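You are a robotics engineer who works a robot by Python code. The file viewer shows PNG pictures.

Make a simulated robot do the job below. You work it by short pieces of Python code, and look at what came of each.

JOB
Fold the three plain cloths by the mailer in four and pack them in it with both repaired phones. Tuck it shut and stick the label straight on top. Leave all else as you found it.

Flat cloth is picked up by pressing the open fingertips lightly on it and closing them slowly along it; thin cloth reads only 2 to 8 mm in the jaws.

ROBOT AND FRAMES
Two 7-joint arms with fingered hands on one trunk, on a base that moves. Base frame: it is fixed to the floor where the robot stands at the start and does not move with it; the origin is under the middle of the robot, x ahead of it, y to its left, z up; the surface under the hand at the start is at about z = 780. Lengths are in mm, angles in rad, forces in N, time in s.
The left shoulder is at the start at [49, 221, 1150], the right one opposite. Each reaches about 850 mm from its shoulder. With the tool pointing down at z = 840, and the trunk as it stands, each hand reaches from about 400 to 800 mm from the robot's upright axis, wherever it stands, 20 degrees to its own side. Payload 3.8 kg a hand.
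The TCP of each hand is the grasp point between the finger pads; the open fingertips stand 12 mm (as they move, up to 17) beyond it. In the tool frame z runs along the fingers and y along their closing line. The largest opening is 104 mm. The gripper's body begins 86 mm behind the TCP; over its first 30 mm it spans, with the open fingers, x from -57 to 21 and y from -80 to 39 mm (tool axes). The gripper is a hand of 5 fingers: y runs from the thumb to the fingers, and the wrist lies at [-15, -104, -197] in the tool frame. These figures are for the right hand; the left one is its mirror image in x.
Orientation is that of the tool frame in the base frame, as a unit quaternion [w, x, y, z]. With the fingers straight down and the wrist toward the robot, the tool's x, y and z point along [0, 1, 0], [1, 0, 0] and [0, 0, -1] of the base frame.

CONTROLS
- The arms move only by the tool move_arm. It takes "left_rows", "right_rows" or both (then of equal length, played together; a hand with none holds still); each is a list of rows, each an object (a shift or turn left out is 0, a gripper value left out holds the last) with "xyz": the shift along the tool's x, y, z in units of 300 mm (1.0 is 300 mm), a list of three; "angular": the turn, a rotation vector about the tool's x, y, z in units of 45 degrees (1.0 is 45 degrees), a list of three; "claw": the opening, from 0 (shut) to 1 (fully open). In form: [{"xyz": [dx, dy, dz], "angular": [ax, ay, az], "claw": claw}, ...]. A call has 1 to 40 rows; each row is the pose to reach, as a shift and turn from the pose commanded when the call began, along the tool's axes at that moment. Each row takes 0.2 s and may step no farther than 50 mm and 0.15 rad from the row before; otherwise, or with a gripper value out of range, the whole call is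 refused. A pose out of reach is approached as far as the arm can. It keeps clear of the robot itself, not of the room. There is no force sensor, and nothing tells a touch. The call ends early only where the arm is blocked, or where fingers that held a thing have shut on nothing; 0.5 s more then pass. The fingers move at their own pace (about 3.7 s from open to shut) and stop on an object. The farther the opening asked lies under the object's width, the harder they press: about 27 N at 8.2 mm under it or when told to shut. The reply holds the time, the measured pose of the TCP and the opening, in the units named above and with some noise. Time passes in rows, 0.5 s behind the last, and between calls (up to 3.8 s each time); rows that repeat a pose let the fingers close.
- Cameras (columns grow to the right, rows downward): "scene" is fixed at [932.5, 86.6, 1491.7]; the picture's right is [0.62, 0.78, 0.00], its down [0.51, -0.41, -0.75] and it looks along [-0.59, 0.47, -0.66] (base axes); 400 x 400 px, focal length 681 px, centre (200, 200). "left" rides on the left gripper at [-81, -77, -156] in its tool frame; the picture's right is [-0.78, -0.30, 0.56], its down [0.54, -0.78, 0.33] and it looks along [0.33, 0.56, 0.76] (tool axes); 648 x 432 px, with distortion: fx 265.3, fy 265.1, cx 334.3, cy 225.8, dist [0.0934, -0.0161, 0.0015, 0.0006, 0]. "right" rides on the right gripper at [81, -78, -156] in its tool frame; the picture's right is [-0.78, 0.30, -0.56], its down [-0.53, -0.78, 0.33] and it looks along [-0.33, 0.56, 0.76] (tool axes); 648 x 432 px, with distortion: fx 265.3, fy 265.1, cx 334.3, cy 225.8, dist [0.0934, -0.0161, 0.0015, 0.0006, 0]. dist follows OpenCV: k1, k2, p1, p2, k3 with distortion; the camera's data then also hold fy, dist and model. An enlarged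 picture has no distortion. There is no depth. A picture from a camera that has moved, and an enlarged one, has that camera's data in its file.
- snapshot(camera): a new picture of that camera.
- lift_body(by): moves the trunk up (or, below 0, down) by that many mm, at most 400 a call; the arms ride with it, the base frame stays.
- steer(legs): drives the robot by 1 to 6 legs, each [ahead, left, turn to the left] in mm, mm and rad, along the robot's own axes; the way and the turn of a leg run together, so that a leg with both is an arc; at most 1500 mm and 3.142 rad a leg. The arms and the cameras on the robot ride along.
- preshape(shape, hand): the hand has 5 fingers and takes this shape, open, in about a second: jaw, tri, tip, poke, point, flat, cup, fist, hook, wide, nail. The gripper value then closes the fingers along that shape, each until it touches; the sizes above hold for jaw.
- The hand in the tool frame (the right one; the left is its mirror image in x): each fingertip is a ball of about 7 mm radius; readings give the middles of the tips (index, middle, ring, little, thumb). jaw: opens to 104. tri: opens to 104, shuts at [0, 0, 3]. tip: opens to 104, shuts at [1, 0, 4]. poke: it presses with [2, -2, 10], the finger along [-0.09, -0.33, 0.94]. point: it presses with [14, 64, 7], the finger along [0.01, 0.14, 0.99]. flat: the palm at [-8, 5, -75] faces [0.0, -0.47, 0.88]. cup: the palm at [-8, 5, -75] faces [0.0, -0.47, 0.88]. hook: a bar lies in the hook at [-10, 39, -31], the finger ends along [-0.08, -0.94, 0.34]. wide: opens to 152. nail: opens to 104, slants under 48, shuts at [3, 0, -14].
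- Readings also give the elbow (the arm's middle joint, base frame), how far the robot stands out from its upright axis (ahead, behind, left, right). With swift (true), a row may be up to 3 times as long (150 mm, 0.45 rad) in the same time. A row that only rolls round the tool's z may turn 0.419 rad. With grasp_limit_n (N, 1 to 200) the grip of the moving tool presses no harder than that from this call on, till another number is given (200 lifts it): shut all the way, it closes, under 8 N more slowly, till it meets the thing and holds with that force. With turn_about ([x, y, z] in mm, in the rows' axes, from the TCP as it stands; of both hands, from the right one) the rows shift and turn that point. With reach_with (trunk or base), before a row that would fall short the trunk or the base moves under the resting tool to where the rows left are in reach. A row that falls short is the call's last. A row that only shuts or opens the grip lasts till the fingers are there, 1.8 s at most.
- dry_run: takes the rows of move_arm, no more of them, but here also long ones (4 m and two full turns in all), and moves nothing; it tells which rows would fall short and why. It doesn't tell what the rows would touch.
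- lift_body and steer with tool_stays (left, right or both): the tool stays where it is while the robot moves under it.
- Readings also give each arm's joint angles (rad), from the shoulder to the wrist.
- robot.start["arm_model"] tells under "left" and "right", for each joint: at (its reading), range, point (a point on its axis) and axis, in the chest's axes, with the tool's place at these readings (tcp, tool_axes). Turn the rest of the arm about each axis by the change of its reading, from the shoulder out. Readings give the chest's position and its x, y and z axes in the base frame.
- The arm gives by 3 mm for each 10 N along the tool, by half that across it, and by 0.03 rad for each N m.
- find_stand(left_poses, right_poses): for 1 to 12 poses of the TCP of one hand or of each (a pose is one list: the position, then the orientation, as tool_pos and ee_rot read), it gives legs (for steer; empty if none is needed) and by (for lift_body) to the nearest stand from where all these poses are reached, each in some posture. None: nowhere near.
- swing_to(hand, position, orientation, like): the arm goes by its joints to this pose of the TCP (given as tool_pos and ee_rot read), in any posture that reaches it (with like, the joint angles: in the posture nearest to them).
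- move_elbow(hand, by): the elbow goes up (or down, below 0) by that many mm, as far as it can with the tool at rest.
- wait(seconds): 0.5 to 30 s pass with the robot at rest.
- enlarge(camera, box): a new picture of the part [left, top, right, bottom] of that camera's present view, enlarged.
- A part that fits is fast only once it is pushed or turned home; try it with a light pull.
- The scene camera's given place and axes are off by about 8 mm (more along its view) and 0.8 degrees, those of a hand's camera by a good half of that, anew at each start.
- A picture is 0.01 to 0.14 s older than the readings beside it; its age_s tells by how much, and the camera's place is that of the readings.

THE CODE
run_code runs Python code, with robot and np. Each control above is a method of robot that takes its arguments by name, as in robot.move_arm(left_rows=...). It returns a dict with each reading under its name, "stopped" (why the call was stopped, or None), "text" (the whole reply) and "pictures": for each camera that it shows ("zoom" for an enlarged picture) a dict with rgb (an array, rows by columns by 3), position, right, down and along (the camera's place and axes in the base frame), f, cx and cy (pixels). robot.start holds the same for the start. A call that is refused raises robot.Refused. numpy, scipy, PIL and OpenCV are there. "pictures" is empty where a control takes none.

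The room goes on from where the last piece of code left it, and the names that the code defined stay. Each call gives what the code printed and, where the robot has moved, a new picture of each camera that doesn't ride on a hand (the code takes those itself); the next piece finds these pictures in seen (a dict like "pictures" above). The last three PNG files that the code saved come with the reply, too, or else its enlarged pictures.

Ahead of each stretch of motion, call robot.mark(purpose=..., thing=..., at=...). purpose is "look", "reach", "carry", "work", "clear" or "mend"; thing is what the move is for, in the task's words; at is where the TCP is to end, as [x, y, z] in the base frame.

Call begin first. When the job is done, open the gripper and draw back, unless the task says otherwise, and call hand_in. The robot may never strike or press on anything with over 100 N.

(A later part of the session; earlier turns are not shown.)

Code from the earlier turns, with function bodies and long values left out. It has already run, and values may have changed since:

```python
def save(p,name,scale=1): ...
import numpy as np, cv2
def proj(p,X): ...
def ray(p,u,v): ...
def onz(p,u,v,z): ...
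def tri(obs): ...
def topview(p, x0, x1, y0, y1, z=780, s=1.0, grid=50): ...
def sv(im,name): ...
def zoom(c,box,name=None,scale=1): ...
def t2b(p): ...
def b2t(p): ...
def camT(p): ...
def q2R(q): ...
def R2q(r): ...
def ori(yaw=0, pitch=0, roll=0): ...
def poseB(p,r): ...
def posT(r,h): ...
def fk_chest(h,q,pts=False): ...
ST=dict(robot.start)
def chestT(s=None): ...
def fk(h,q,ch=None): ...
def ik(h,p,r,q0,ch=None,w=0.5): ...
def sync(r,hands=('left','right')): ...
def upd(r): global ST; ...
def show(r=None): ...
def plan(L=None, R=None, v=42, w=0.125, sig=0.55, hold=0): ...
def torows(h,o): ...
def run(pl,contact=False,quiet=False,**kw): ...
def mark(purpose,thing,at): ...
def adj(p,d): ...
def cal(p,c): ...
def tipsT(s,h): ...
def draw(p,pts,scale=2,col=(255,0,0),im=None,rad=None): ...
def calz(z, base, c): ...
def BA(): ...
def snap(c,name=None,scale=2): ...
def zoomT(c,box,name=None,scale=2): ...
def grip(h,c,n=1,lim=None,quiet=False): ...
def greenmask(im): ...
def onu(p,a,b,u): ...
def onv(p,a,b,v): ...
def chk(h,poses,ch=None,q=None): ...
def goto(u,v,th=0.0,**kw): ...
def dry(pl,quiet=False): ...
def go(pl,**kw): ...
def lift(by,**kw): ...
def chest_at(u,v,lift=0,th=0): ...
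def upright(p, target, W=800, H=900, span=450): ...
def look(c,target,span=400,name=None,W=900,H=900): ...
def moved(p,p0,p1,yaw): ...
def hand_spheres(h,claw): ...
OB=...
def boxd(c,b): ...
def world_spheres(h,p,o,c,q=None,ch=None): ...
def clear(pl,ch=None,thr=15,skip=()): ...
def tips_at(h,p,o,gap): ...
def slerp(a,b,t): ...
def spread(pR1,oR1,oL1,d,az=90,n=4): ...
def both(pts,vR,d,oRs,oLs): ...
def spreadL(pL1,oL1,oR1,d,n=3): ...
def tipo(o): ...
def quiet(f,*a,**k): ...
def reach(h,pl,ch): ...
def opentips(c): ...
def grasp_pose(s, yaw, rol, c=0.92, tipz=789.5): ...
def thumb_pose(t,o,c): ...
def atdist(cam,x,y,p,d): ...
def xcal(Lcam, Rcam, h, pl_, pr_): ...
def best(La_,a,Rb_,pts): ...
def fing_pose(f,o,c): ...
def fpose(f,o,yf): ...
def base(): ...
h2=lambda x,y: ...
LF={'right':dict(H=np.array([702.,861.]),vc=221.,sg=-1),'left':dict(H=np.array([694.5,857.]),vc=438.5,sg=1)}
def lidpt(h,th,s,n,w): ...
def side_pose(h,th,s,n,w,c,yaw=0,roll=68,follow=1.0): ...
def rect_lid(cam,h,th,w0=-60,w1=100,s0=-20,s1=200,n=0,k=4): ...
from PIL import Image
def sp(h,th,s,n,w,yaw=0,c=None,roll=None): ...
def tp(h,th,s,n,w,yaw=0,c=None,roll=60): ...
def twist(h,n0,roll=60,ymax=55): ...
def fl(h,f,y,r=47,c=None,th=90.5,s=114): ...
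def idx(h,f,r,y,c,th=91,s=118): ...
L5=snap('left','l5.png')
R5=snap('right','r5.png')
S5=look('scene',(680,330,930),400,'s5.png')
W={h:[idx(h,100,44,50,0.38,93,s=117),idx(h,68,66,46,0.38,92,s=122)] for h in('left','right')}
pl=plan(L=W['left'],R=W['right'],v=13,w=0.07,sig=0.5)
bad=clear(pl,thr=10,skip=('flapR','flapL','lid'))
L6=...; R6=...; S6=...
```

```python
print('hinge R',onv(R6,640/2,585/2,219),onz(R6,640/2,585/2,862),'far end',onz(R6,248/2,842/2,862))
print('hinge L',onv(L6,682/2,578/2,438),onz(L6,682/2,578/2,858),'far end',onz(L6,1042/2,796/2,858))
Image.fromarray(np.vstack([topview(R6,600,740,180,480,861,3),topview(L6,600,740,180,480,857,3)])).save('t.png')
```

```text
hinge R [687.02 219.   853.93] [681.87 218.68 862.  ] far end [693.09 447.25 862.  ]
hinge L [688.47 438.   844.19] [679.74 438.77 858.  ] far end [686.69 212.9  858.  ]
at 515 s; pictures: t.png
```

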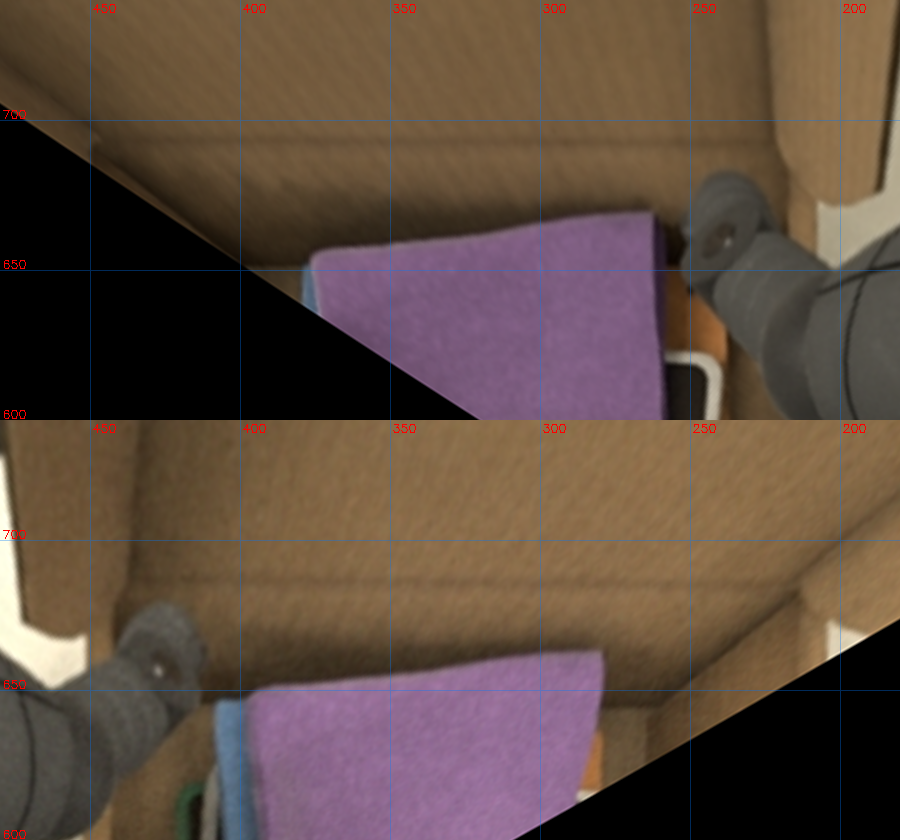

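```python
LF['right'].update(H=np.array([691.5,861.]),vc=219.0); LF['left'].update(H=np.array([686.5,857.]),vc=438.0)
OB.update({'wallR':([515,206,780],[692,217,861]),'wallL':([515,440,780],[692,452,859]),'wallF':([514,206,780],[523,452,860]),'wallB':([686,206,780],[695,452,860])})
for k in('lid','flapR','flapL'): OB.pop(k,None)
print(np.round(hand_spheres('right',0.38)).astype(int).tolist())
def plates(h,th,psi,phi=90):
    # dense points on panel, tuck flap and dust flaps, in that hand's frame
    H=LF[h]['H']; t=np.radians(th); es=np.array([-np.cos(t),0,np.sin(t)]); en=np.array([-np.sin(t),0,-np.cos(t)]); ev=np.array([0,1.,0]); O=np.array([H[0],0,H[1]])
    out={}
    S,V=np.meshgrid(np.arange(0,169,3),np.arange(216,442,3)); out['panel']=O+S.ravel()[:,None]*es+V.ravel()[:,None]*ev
    a=np.radians(psi); d=np.cos(a)*es+np.sin(a)*en
    S,V=np.meshgrid(np.arange(0,68,3),np.arange(219,439,3)); out['tuck']=O+167*es+S.ravel()[:,None]*d+V.ravel()[:,None]*ev
    S,Rr=np.meshgrid(np.arange(3,165,3),np.arange(0,68,3)); m=(S<164-Rr*0.41)&(S>3+69*(Rr/67)**2.2); S=S[m];Rr=Rr[m]
    for nm,vc,sg in(('dR',219,-1),('dL',438,1)):
        f=np.radians(phi); out[nm]=O+vc*ev+S[:,None]*es+Rr[:,None]*(np.sin(f)*en+np.cos(f)*sg*ev)
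    return out
from scipy.spatial import cKDTree
def lidgap(h,p,o,c,th,psi,phi=90):
    C,Rr=world_spheres(h,p,o,c); res={}
    for k,P in plates(h,th,psi,phi).items():
        d=cKDTree(P).query(C)[0]-Rr-1.5; j=np.argsort(d)[:2]; res[k]=[(int(round(d[i])),int(i)) for i in j]
    return res
seqA=[(91.4,60,48,44),(88,82,46,42),(82,99,44,38),(65,100,43,32),(45,100,42,26)]
W={h:[idx(h,f,r,y,0.38,th,s=122) for th,f,r,y in seqA] for h in('left','right')}
for h in W:
    for (th,f,r,y),x in zip(seqA,W[h]): print(h,th,np.round(x[0]),lidgap(h,*x,th,0,f))
pl=plan(L=W['left'],R=W['right'],v=11,w=0.07,sig=0.45)
print(len(pl['left'])); bad=clear(pl,thr=10); print(dry(pl))
for h in W: chk(h,[x[:2] for x in pl[h][::3]])
```

```text
[[6, 27, 3, 8], [6, 35, -18, 10], [6, 43, -40, 11], [7, 28, -74, 14], [-11, 27, 3, 8], [-11, 35, -18, 10], [-11, 43, -40, 11], [-11, 28, -74, 14], [-28, 27, -1, 8], [-28, 35, -22, 10], [-28, 43, -44, 11], [-28, 28, -76, 14], [-44, 27, -13, 8], [-44, 35, -34, 10], [-44, 43, -56, 11], [-45, 28, -82, 14], [0, -28, 3, 9], [0, -32, -22, 12], [0, -35, -55, 17], [0, -35, -85, 20], [0, 0, -98, 22], [-35, 0, -98, 22], [0, -28, -115, 22], [-35, -28, -115, 22], [-15, -58, -138, 42], [-15, -104, -197, 56], [86, -86, -168, 28], [45, -85, -160, 14]]
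left 91.4 [628. 456. 977.] {'panel': [(38, 0), (48, 4)], 'tuck': [(57, 0), (62, 1)], 'dR': [(221, 16), (235, 17)], 'dL': [(-1, 0), (2, 4)]}
left 88 [613. 441. 975.] {'panel': [(37, 0), (46, 1)], 'tuck': [(55, 1), (55, 0)], 'dR': [(202, 16), (214, 17)], 'dL': [(-1, 0), (6, 4)]}
left 82 [600. 429. 969.] {'panel': [(35, 0), (38, 1)], 'tuck': [(48, 1), (52, 2)], 'dR': [(173, 16), (186, 17)], 'dL': [(-1, 0), (9, 4)]}
left 65 [569. 431. 946.] {'panel': [(31, 1), (34, 0)], 'tuck': [(44, 1), (44, 2)], 'dR': [(176, 16), (190, 17)], 'dL': [(-1, 0), (10, 4)]}
left 45 [543. 434. 910.] {'panel': [(26, 1), (31, 2)], 'tuck': [(41, 2), (42, 1)], 'dR': [(181, 16), (197, 17)], 'dL': [(-1, 0), (11, 4)]}
right 91.4 [634. 202. 981.] {'panel': [(38, 0), (48, 4)], 'tuck': [(57, 0), (62, 1)], 'dR': [(-1, 0), (2, 4)], 'dL': [(217, 16), (231, 17)]}
right 88 [619. 218. 979.] {'panel': [(37, 0), (46, 4)], 'tuck': [(55, 0), (56, 1)], 'dR': [(-1, 0), (6, 4)], 'dL': [(198, 16), (209, 17)]}
right 82 [606. 230. 973.] {'panel': [(36, 0), (39, 1)], 'tuck': [(49, 1), (54, 2)], 'dR': [(-1, 0), (8, 4)], 'dL': [(169, 16), (181, 17)]}
right 65 [574. 228. 950.] {'panel': [(32, 1), (34, 0)], 'tuck': [(44, 1), (45, 2)], 'dR': [(-1, 0), (10, 4)], 'dL': [(172, 16), (186, 17)]}
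right 45 [548. 225. 914.] {'panel': [(27, 1), (32, 2)], 'tuck': [(41, 2), (42, 1)], 'dR': [(-1, 0), (11, 4)], 'dL': [(178, 16), (193, 17)]}
15
clearance (mm,row,sphere): ok
dry 15 rows: every row is in reach
True
left [616. 457. 978.] err 0.0 0.0 q [ 1.5   1.31 -1.57  2.24  0.37 -0.91  2.47] elb [ 209.  749. 1130.] wr [ 425.  505. 1084.]
left [619. 447. 976.] err 0.0 0.0 q [ 1.5   1.29 -1.57  2.22  0.39 -0.86  2.43] elb [ 213.  747. 1129.] wr [ 431.  505. 1082.]
left [596. 429. 966.] err 0.0 0.0 q [ 1.48  1.33 -1.59  2.27  0.36 -0.78  2.41] elb [ 202.  751. 1128.] wr [ 414.  505. 1073.]
left [570. 431. 947.] err 0.0 0.0 q [ 1.43  1.41 -1.63  2.31  0.3  -0.65  2.39] elb [ 179.  758. 1130.] wr [ 396.  522. 1054.]
left [551. 433. 922.] err 0.0 0.0 q [ 1.38  1.46 -1.67  2.3   0.2  -0.53  2.4 ] elb [ 164.  761. 1129.] wr [ 384.  537. 1028.]
right [616. 202. 982.] err 0.0 0.0 q [ 1.04  0.69 -1.11  2.17  0.13 -1.49  2.36] elb [ 312. -134. 1013.] wr [ 422.  168. 1089.]
right [625. 212. 980.] err 0.0 0.0 q [ 1.05  0.68 -1.11  2.13  0.15 -1.42  2.33] elb [ 315. -131. 1014.] wr [ 434.  167. 1086.]
right [602. 229. 970.] err 0.0 0.0 q [ 1.02  0.71 -1.13  2.18  0.15 -1.36  2.31] elb [ 307. -137. 1011.] wr [ 415.  167. 1077.]
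right [576. 228. 951.] err 0.0 0.0 q [ 0.97  0.8  -1.16  2.26  0.13 -1.26  2.31] elb [ 287. -158. 1011.] wr [ 396.  149. 1058.]
right [557. 226. 926.] err 0.0 0.0 q [ 0.91  0.88 -1.19  2.29  0.09 -1.14  2.31] elb [ 268. -174. 1011.] wr [ 383.  133. 1033.]
at 515 s; pictures: scene
```

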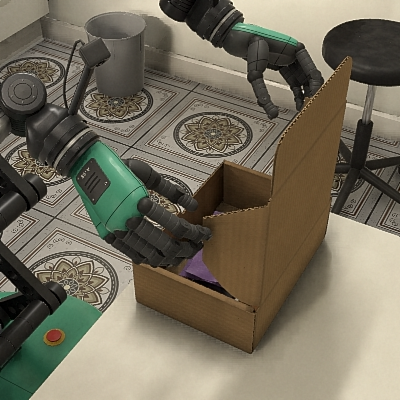

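```python
pl=plan(L=W['left'][:3],R=W['right'][:3],v=11,w=0.07,sig=0.4)
mark('work','mailer lid with dust flaps held in',pl['right'][-1][0]); run(pl,contact=True)
L7=snap('left','l7.png'); R7=snap('right','r7.png'); S7=look('scene',(640,330,930),420,'s7.png')
```

```text
left p [600.2 429.2 968.9] y [ 0.81  0.59 -0.  ] z [ 0.47 -0.65 -0.6 ] gap 38.5 q [ 1.47  1.32 -1.57  2.26  0.37 -0.8   2.4 ] elb [ 206.  750. 1128.]
right p [605.8 230.  973.8] y [ 0.77 -0.64  0.  ] z [ 0.52  0.61 -0.6 ] gap 37.7 q [ 1.03  0.7  -1.13  2.17  0.15 -1.38  2.31] elb [ 310. -134. 1012.]
t 516.7 base [ 64.3 253.7] 0.009 chest [  71.  252. 1157.] bow 7.8 [-230.0, 226.0] stopped None
at 517 s; pictures: scene, l7.png, r7.png, s7.png
```

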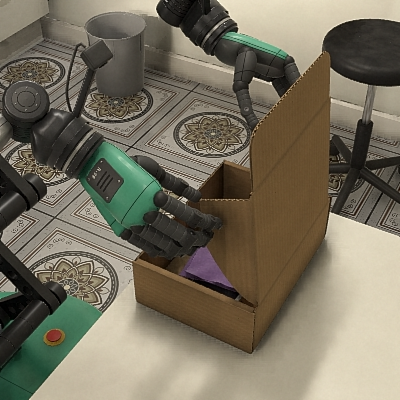

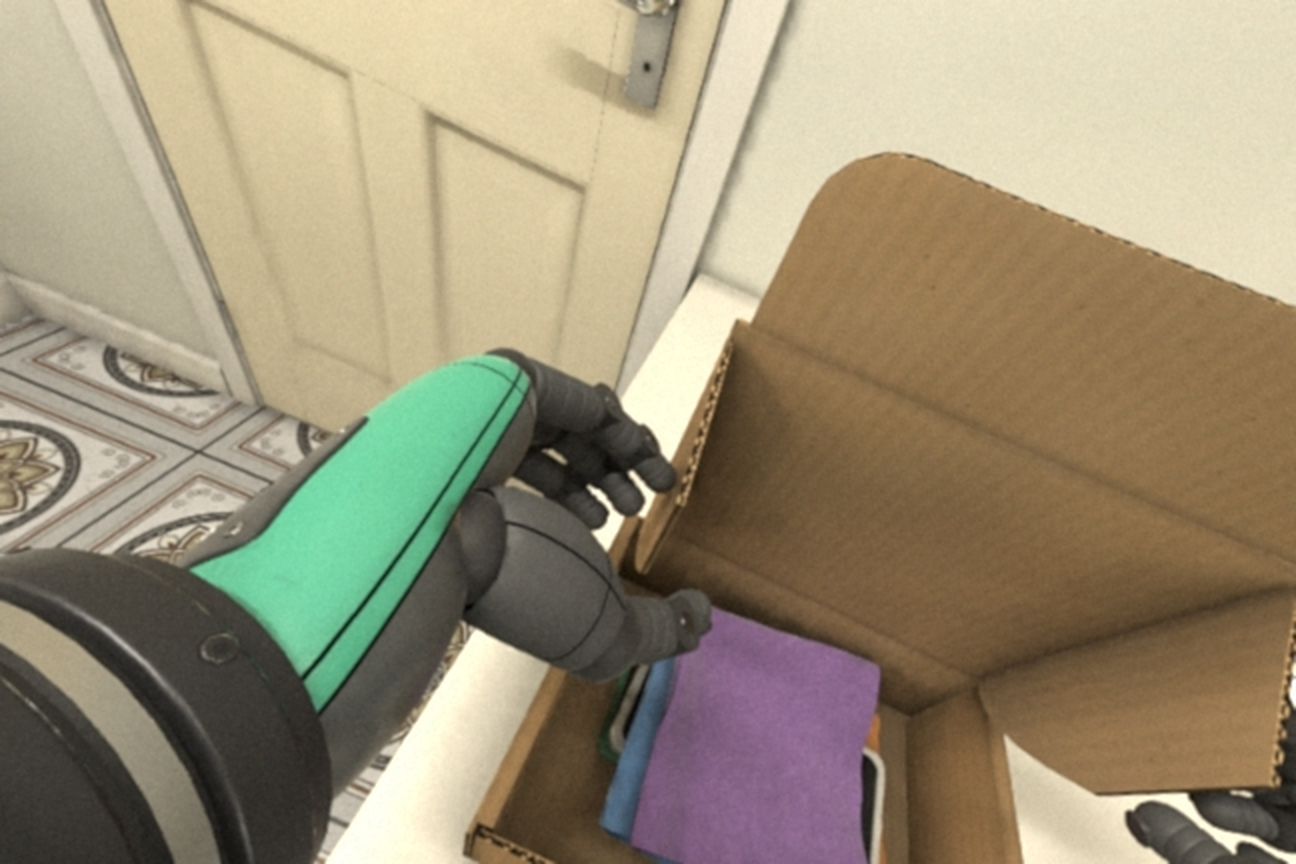

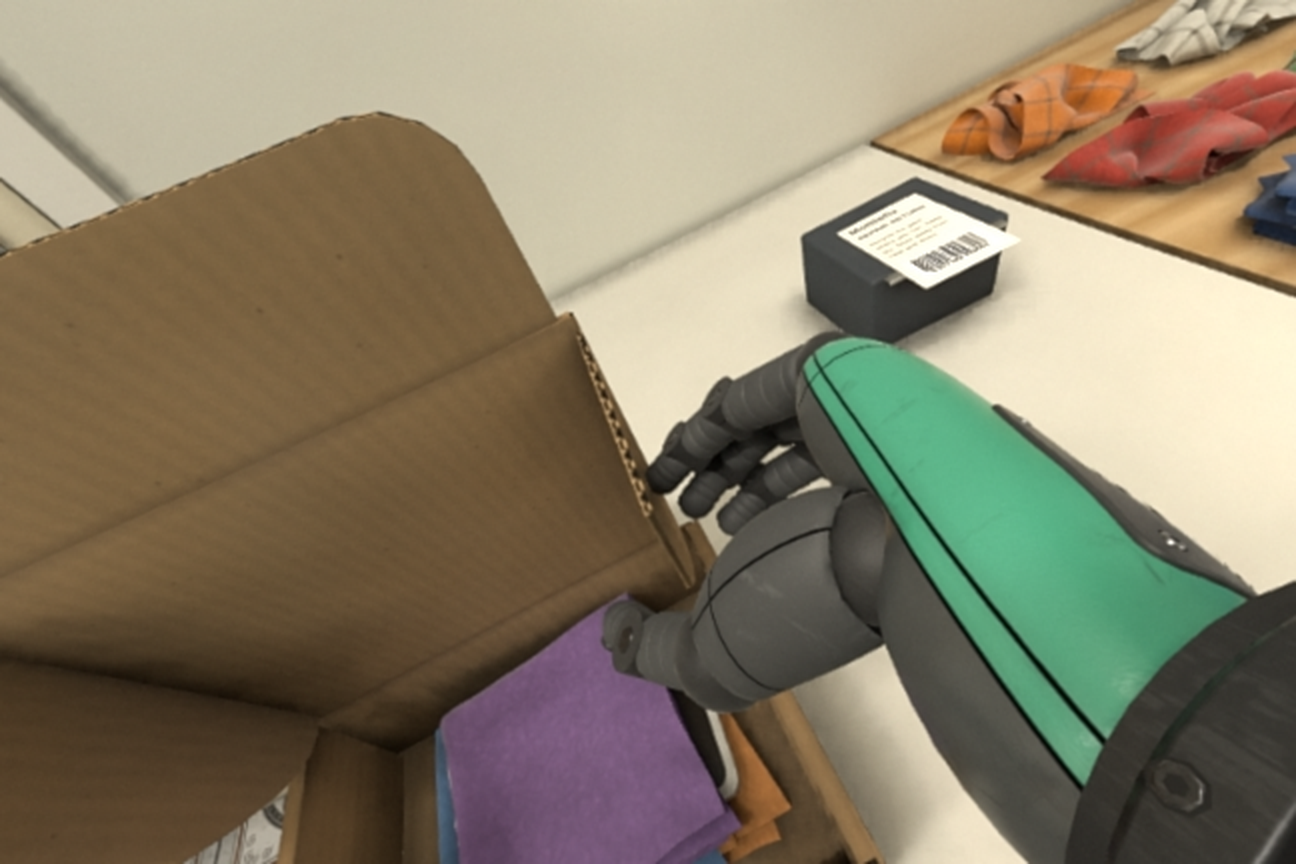

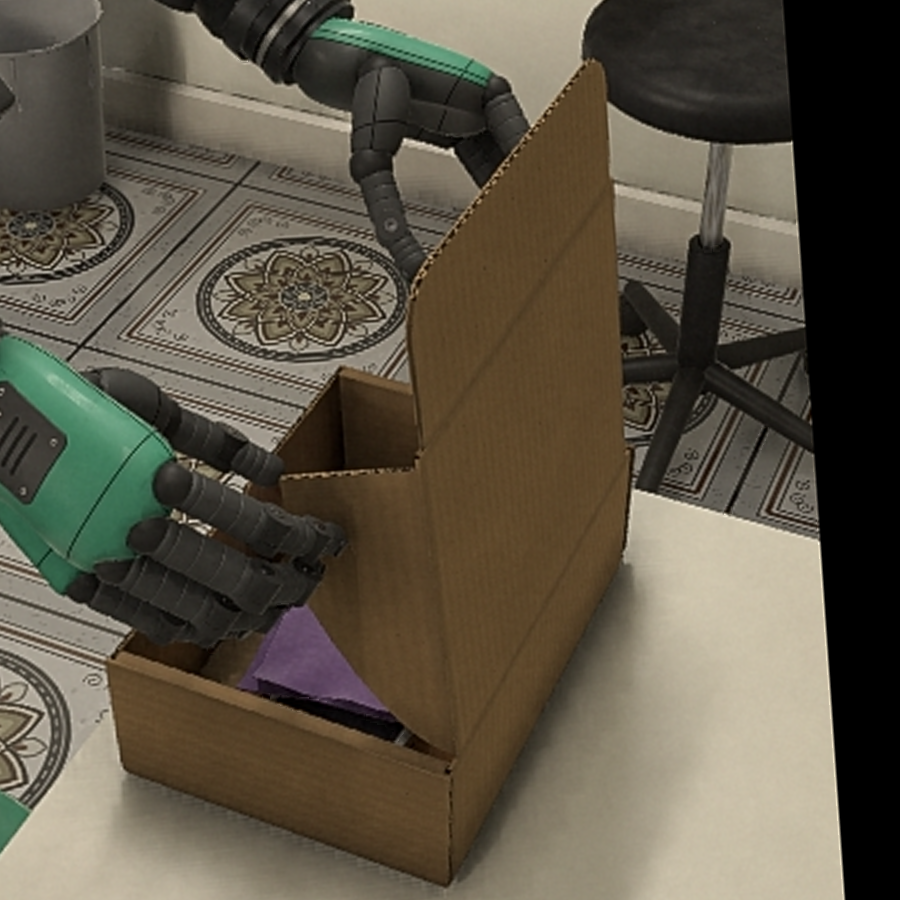

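```python
for nm,a in [('P1',[(S7,282,477),(R7,648/2,515/2)]),('P1L',[(S7,282,477),(L7,1275/2,786/2)]),('P2',[(S7,419,456),(R7,567/2,314/2)]),('P4',[(S7,613,181),(L7,739/2,321/2)])]:
    print(nm,tri(a))
print('P3',onz(L7,682/2,506/2,984))
print('corners',onz(S7,341,368,857),onz(S7,109,659,857),onz(S7,451,771,857),onz(L7,470/2,826/2,857))
for h in('left','right'): print(h,np.round(tipsT(ST,h),1).tolist())
```

```text
P1 (array([609.04, 226.37, 987.82]), array([1.56, 1.56]))
P1L (array([605.55, 225.08, 986.2 ]), array([2.41, 2.41]))
P2 (array([ 674.03,  219.42, 1026.91]), array([2.47, 2.47]))
P4 (array([ 676.62,  439.75, 1019.85]), array([2.08, 2.08]))
P3 [606.4  430.01 984.  ]
corners [524.15 452.4  857.  ] [517.56 210.2  857.  ] [690.28 208.6  857.  ] [517.53 452.24 857.  ]
left [[626.0, 440.5, 972.0], [619.5, 447.1, 958.0], [611.4, 458.7, 946.9], [603.1, 475.4, 942.1], [580.2, 411.5, 967.1]]
right [[632.0, 217.9, 976.2], [624.0, 210.3, 963.2], [615.7, 199.9, 952.5], [606.1, 184.5, 947.2], [585.6, 250.3, 971.8]]
at 517 s; pictures: none, as the robot has not moved
```

```python
seqB=[(72,100,44,35),(62,100,43,32),(52,100,43,29),(42,100,42,26)]
W={h:[idx(h,f,r,y,0.38,th,s=122) for th,f,r,y in seqB] for h in('left','right')}
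pl=plan(L=W['left'],R=W['right'],v=11,w=0.07,sig=0.5)
bad=clear(pl,thr=6)
if not bad and dry(pl):
    mark('work','mailer lid with dust flaps held in',pl['right'][-1][0]); run(pl,contact=True)
    L8=snap('left','l8.png'); R8=snap('right','r8.png'); S8=look('scene',(610,330,900),400,'s8.png')
```

```text
clearance (mm,row,sphere): ok
dry 10 rows: every row is in reach
left p [540.5 434.5 904.2] y [0.91 0.41 0.  ] z [ 0.33 -0.73 -0.6 ] gap 37.7 q [ 1.29  1.47 -1.64  2.29  0.11 -0.47  2.44] elb [ 159.  762. 1127.]
right p [545.8 224.1 907.8] y [ 0.88 -0.47  0.  ] z [ 0.38  0.7  -0.6 ] gap 39.2 q [ 0.87  0.91 -1.22  2.3   0.03 -1.09  2.33] elb [ 257. -181. 1009.]
t 519.3 base [ 64.3 253.7] 0.009 chest [  72.  252. 1157.] bow 7.8 [-230.0, 226.0] stopped None
at 519 s; pictures: scene, l8.png, r8.png, s8.png
```

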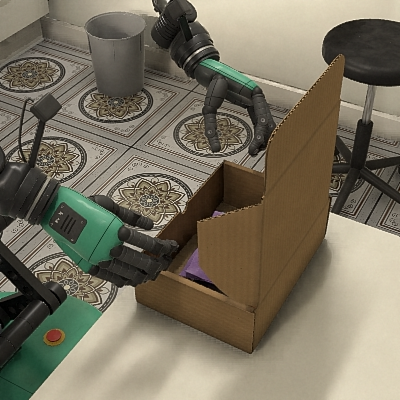

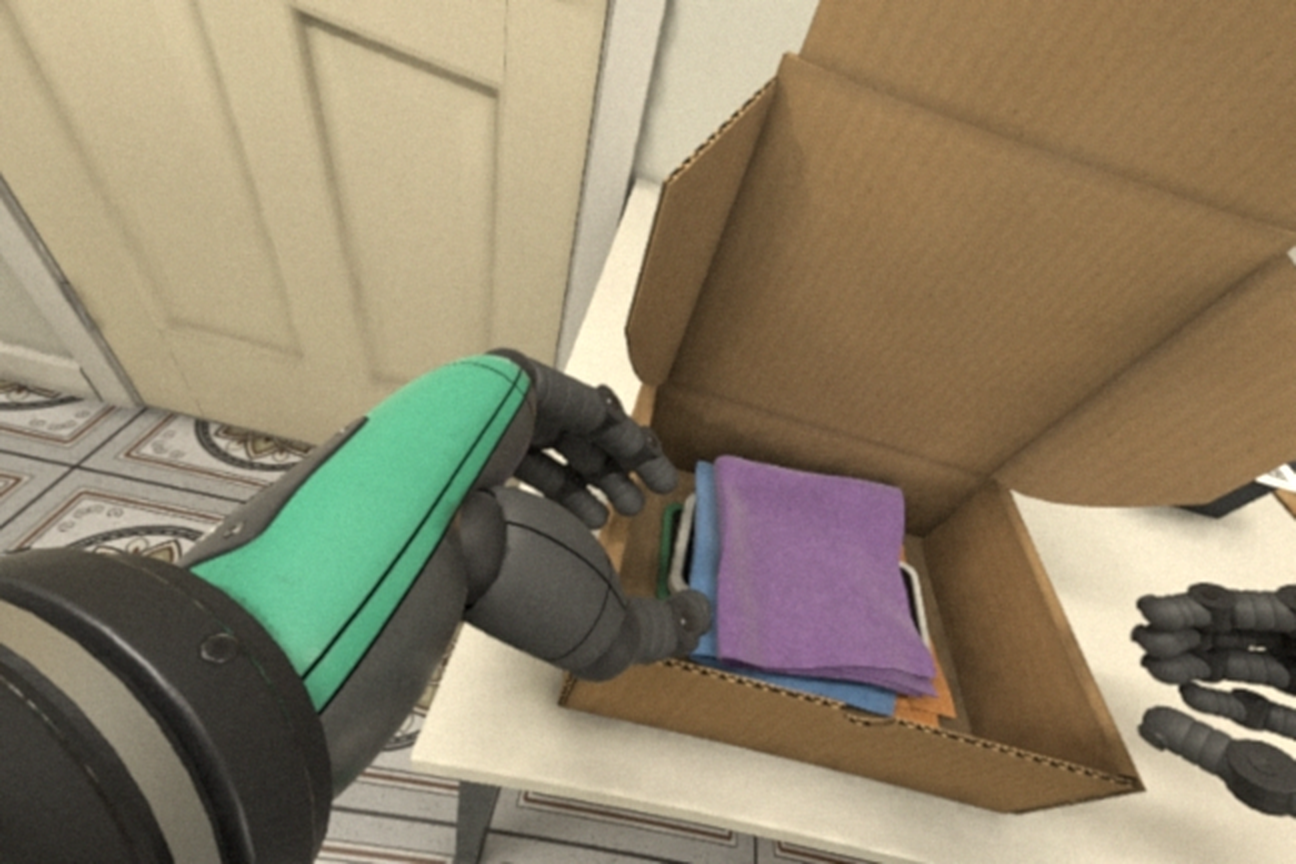

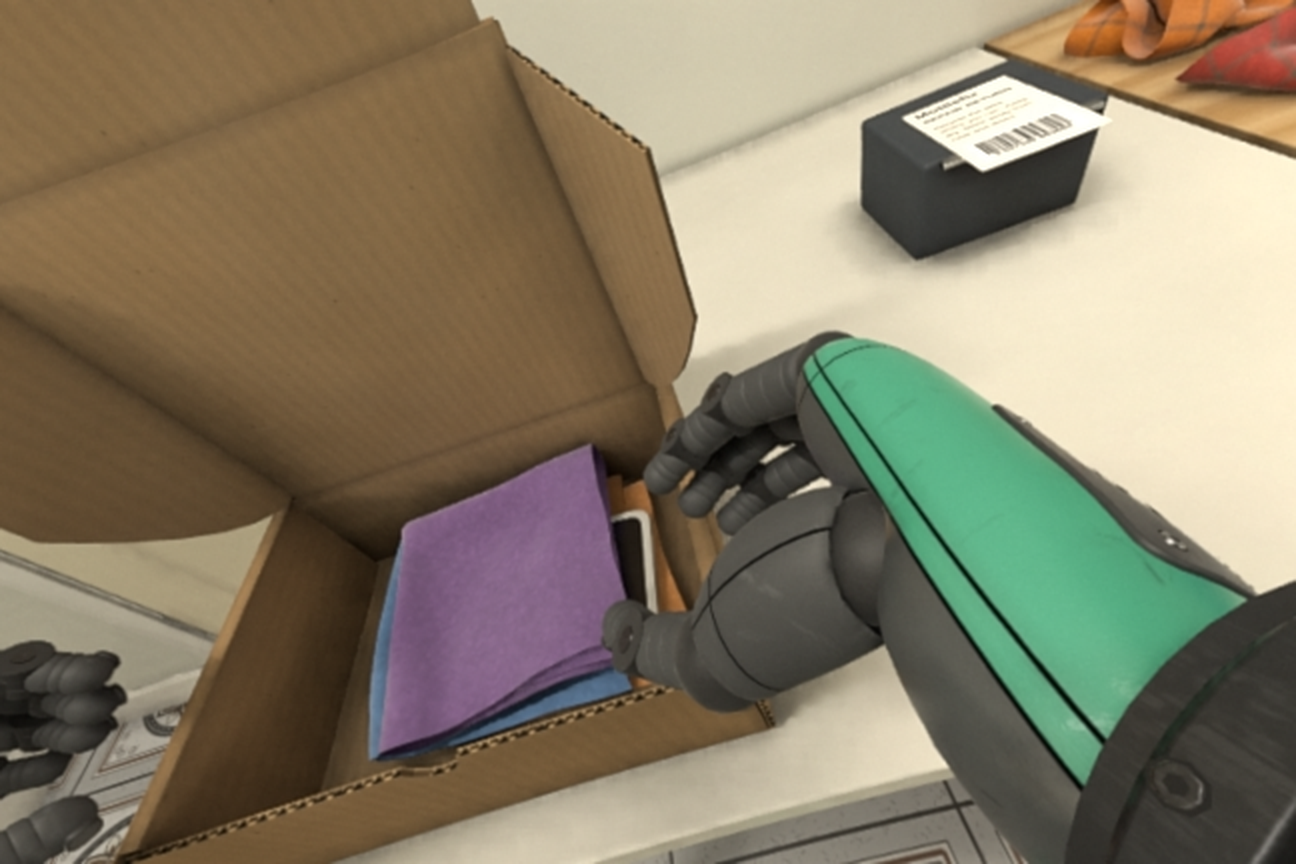

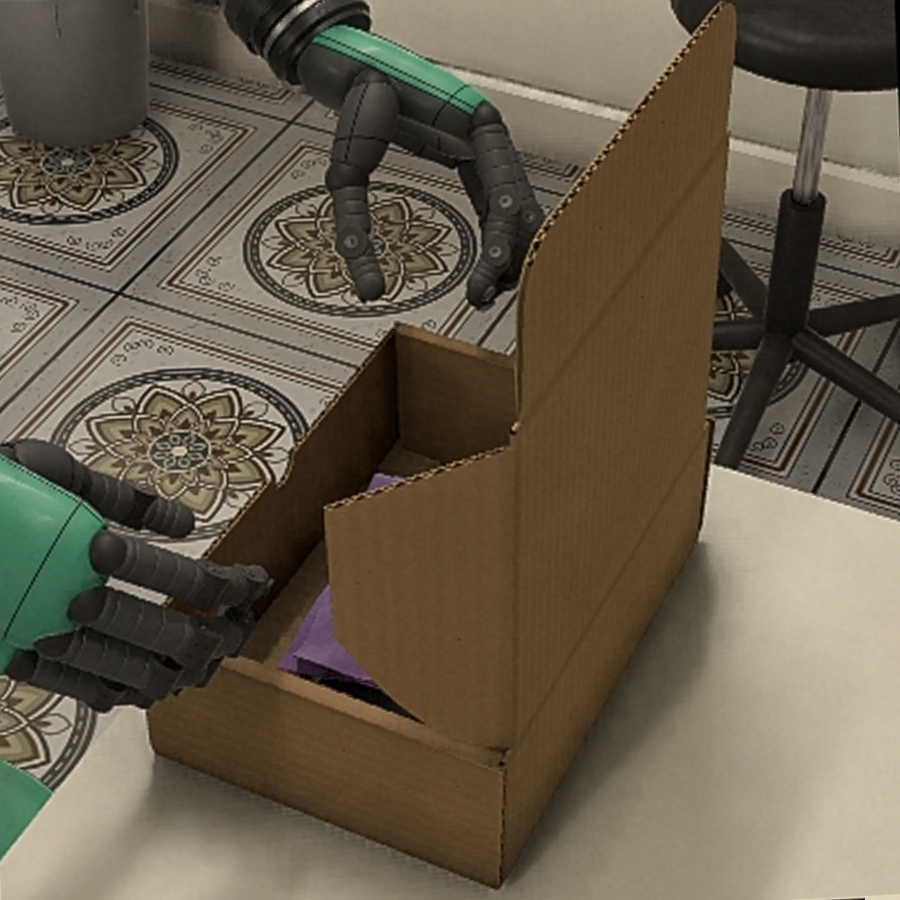

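```python
for nm,a in [('P1',[(S8,326,509),(R8,648/2,150/2)]),('P1low',[(S8,331,633),(R8,696/2,318/2)]),('P2',[(S8,514,431),(R8,494/2,20/2)]),('P2L',[(S8,514,431),(L8,1294/2,236/2)]),('P4',[(S8,729,140),(L8,785/2,54/2)])]:
    print(nm,tri(a))
print('P3',onz(L8,665/2,184/2,988))
print('corners',onz(S8,397,324,857),onz(S8,503,762,857),'L',onz(L8,1143/2,790/2,857),onz(L8,660/2,660/2,857),'R',onz(R8,120/2,860/2,861),onz(R8,670/2,688/2,861))
Image.fromarray(np.hstack([topview(L8,480,740,180,480,857,2),topview(R8,480,740,180,480,861,2)])).save('t.png')
im=draw(S8,plates('right',89,0,67)['tuck'][::37],1); im=draw(S8,plates('right',89,0,67)['dR'][::11],1,(0,255,0),im); Image.fromarray(im).save('o.png')
```

```text
P1 (array([628.49, 184.94, 995.71]), array([1.78, 1.78]))
P1low (array([628.6 , 184.55, 931.92]), array([2.34, 2.34]))
P2 (array([ 686.49,  219.34, 1027.79]), array([2.42, 2.42]))
P2L (array([ 684.79,  219.61, 1023.38]), array([0.93, 0.93]))
P4 (array([ 691.92,  438.9 , 1020.51]), array([0.32, 0.32]))
P3 [628.89 469.94 988.  ]
corners [523.65 452.72 857.  ] [689.12 209.21 857.  ] L [514.4  203.99 857.  ] [517.37 420.39 857.  ] R [521.88 457.2  861.  ] [519.08 238.99 861.  ]
at 519 s; pictures: t.png, o.png
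```

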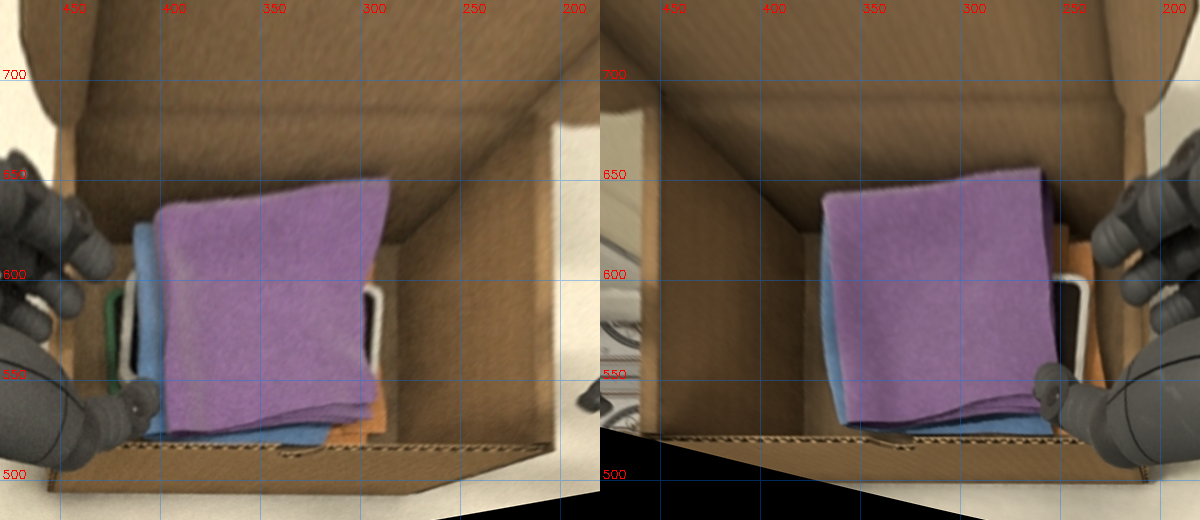

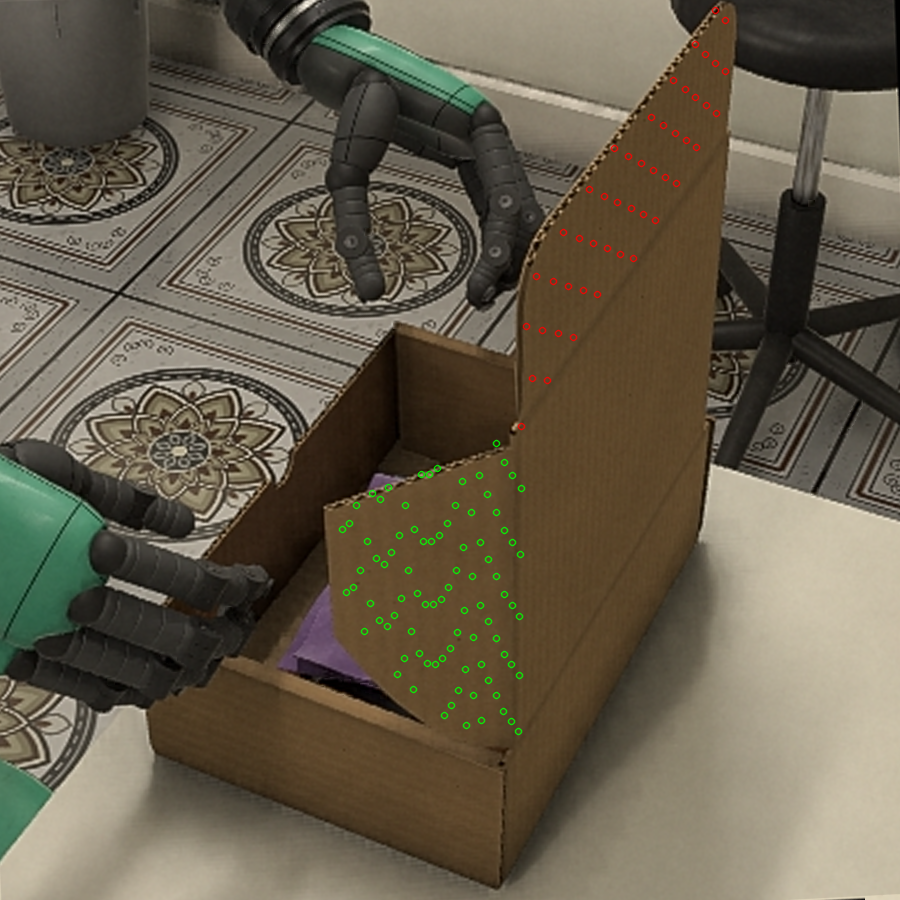

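```python
def pathgap(pl,th,psi,phi):
    for h in pl:
        b={}
        for i,x in enumerate(pl[h]):
            for k,v in lidgap(h,*x,th,psi,phi).items():
                if v[0][0]<b.get(k,(1e9,))[0]: b[k]=(v[0][0],i,v[0][1])
        print(h,b)
Rw=[((570,250,1000),ori(-15,8,28),0.38),((632,283,1112),ori(0,20,4),0.38),((686,290,1116),ori(0,18,0),0.34),((687,290,1077),ori(0,14,0),0.2,3)]
Lw=[((580,500,950),ori(18,0,-53),0.42),((665,512,975),ori(0,0,-56),0.5),side_pose('left',89,118,42,50,0.5,14,58),None]
pl=plan(L=Lw,R=Rw,v=36,w=0.12,sig=0.5)
print(len(pl['left'])); pathgap(pl,89,0,61); bad=clear(pl,thr=10); print(dry(pl))
for h in pl: chk(h,[x[:2] for x in pl[h][1::2]])
q=chk('right',[x[:2] for x in pl['right'][1::2]]+[((665,290,1068),ori(0,35,0)),((640,290,1035),ori(0,55,0)),((630,290,990),ori(0,55,0))])
```

```text
15
left {'panel': (26, 11, 0), 'tuck': (47, 11, 0), 'dR': (241, 11, 0), 'dL': (13, 11, 16)}
right {'panel': (34, 14, 16), 'tuck': (4, 14, 12), 'dR': (32, 3, 10), 'dL': (144, 14, 0)}
clearance (mm,row,sphere): ok
dry 15 rows: every row is in reach
True
left [552. 454. 918.] err 0.0 0.0 q [ 1.35  1.51 -1.63  2.24  0.31 -0.37  2.25] elb [ 150.  763. 1133.] wr [ 392.  568. 1024.]
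left [571. 485. 939.] err 0.0 0.0 q [ 1.43  1.54 -1.62  2.14  0.9  -0.26  1.68] elb [ 143.  765. 1140.] wr [ 417.  607. 1046.]
left [602. 503. 956.] err 0.0 0.0 q [ 1.38  1.47 -1.49  1.94  1.8  -0.3   0.77] elb [ 163.  761. 1135.] wr [ 461.  642. 1061.]
left [643. 509. 969.] err 0.0 0.0 q [ 1.27  1.29 -1.28  1.64  2.25 -0.53  0.25] elb [ 208.  747. 1114.] wr [ 525.  670. 1069.]
left [670. 499. 976.] err 0.0 0.0 q [ 1.27  1.09 -1.19  1.34  2.39 -0.8  -0.02] elb [ 256.  721. 1094.] wr [ 582.  682. 1070.]
left [675. 482. 978.] err 0.0 0.0 q [ 1.29  0.97 -1.17  1.17  2.43 -0.96 -0.15] elb [ 284.  700. 1086.] wr [ 612.  678. 1066.]
left [675. 482. 978.] err 0.0 0.0 q [ 1.29  0.97 -1.17  1.17  2.43 -0.96 -0.15] elb [ 284.  700. 1086.] wr [ 612.  678. 1066.]
right [553. 232. 935.] err 0.0 0.0 q [ 1.01  0.86 -1.21  2.29  0.22 -1.19  2.13] elb [ 284. -170. 1024.] wr [ 389.  140. 1057.]
right [564. 244. 979.] err 0.0 0.0 q [ 1.22  0.74 -1.19  2.23  0.46 -1.37  1.86] elb [ 326. -144. 1051.] wr [ 410.  166. 1121.]
right [ 586.  258. 1028.] err 0.0 0.0 q [ 1.41  0.6  -1.19  2.09  0.59 -1.51  1.63] elb [ 363. -109. 1088.] wr [ 433.  200. 1181.]
right [ 616.  274. 1083.] err 0.0 0.0 q [ 1.59  0.45 -1.22  1.91  0.64 -1.57  1.4 ] elb [ 388.  -70. 1131.] wr [ 455.  236. 1234.]
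right [ 656.  286. 1114.] err 0.0 0.0 q [ 1.7   0.33 -1.25  1.68  0.67 -1.55  1.21] elb [ 399.  -34. 1160.] wr [ 493.  263. 1265.]
right [ 686.  290. 1106.] err 0.0 0.0 q [ 1.72  0.25 -1.26  1.5   0.68 -1.51  1.13] elb [ 403.  -12. 1164.] wr [ 529.  275. 1264.]
right [ 687.  290. 1081.] err 0.0 0.0 q [ 1.69  0.25 -1.27  1.48  0.69 -1.5   1.13] elb [ 403.  -12. 1155.] wr [ 537.  275. 1246.]
right [553. 232. 935.] err 0.0 0.0 q [ 1.01  0.86 -1.21  2.29  0.22 -1.19  2.13] elb [ 284. -170. 1024.] wr [ 389.  140. 1057.]
right [564. 244. 979.] err 0.0 0.0 q [ 1.22  0.74 -1.19  2.23  0.46 -1.37  1.86] elb [ 326. -144. 1051.] wr [ 410.  166. 1121.]
right [ 586.  258. 1028.] err 0.0 0.0 q [ 1.41  0.6  -1.19  2.09  0.59 -1.51  1.63] elb [ 363. -109. 1088.] wr [ 433.  200. 1181.]
right [ 616.  274. 1083.] err 0.0 0.0 q [ 1.59  0.45 -1.22  1.91  0.64 -1.57  1.4 ] elb [ 388.  -70. 1131.] wr [ 455.  236. 1234.]
right [ 656.  286. 1114.] err 0.0 0.0 q [ 1.7   0.33 -1.25  1.68  0.67 -1.55  1.21] elb [ 399.  -34. 1160.] wr [ 493.  263. 1265.]
right [ 686.  290. 1106.] err 0.0 0.0 q [ 1.72  0.25 -1.26  1.5   0.68 -1.51  1.13] elb [ 403.  -12. 1164.] wr [ 529.  275. 1264.]
right [ 687.  290. 1081.] err 0.0 0.0 q [ 1.69  0.25 -1.27  1.48  0.69 -1.5   1.13] elb [ 403.  -12. 1155.] wr [ 537.  275. 1246.]
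right [ 665  290 1068] err 0.0 0.0 q [ 1.6   0.37 -1.42  1.81  0.26 -1.49  1.4 ] elb [ 396.  -44. 1127.] wr [ 466.  275. 1170.]
right [ 640  290 1035] err 0.0 0.0 q [ 1.52  0.39 -1.65  1.94 -0.26 -1.57  1.65] elb [ 389.  -51. 1096.] wr [ 419.  275. 1063.]
right [630 290 990] err 0.0 0.0 q [ 1.45  0.38 -1.73  1.92 -0.35 -1.59  1.72] elb [ 385.  -48. 1076.] wr [ 409.  275. 1018.]
at 519 s; pictures: scene
```

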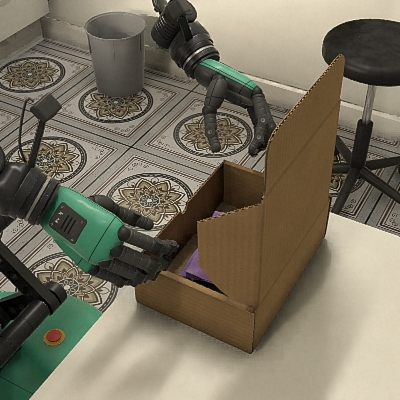

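```python
Lw=[((580,500,950),ori(18,0,-44),0.42),((665,512,975),ori(0,0,-50),0.5),side_pose('left',89,118,42,50,0.5,14,58),None]
pl=plan(L=Lw,R=Rw,v=36,w=0.12,sig=0.5)
g=[lidgap('right',*x,89,0,61)['tuck'][0][0] for x in pl['right']]; print(g); pathgap(pl,89,0,61); bad=clear(pl,thr=10)
if not bad and min(g[:-3])>=9 and dry(pl):
    mark('reach','mailer tuck flap',pl['right'][-1][0]); run(pl)
    L9=snap('left','l9.png'); R9=snap('right','r9.png'); S9=look('scene',(660,330,990),420,'s9.png')
```

```text
[134, 114, 96, 82, 74, 62, 48, 37, 28, 20, 16, 20, 12, 9, 5, 4]
left {'panel': (26, 12, 0), 'tuck': (47, 12, 0), 'dR': (241, 12, 0), 'dL': (13, 12, 16)}
right {'panel': (34, 15, 16), 'tuck': (4, 15, 12), 'dR': (32, 3, 6), 'dL': (144, 15, 0)}
clearance (mm,row,sphere): ok
dry 16 rows: every row is in reach
left p [676.1 481.9 977.8] y [ 0.97 -0.24  0.05] z [-0.18 -0.82 -0.54] gap 51.1 q [ 1.4   0.99 -1.35  1.17  2.55 -0.92 -0.21] elb [ 285.  702. 1102.]
right p [ 687.4  290.  1076.6] y [0.97 0.   0.25] z [ 0.25 -0.   -0.97] gap 24.4 q [ 1.7   0.26 -1.29  1.48  0.7  -1.48  1.14] elb [ 402.  -13. 1156.]
t 522.9 base [ 64.3 253.7] 0.009 chest [  71.  252. 1156.] bow 7.8 [-230.0, 226.0] stopped None
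at 523 s; pictures: scene, l9.png, r9.png, s9.png
```

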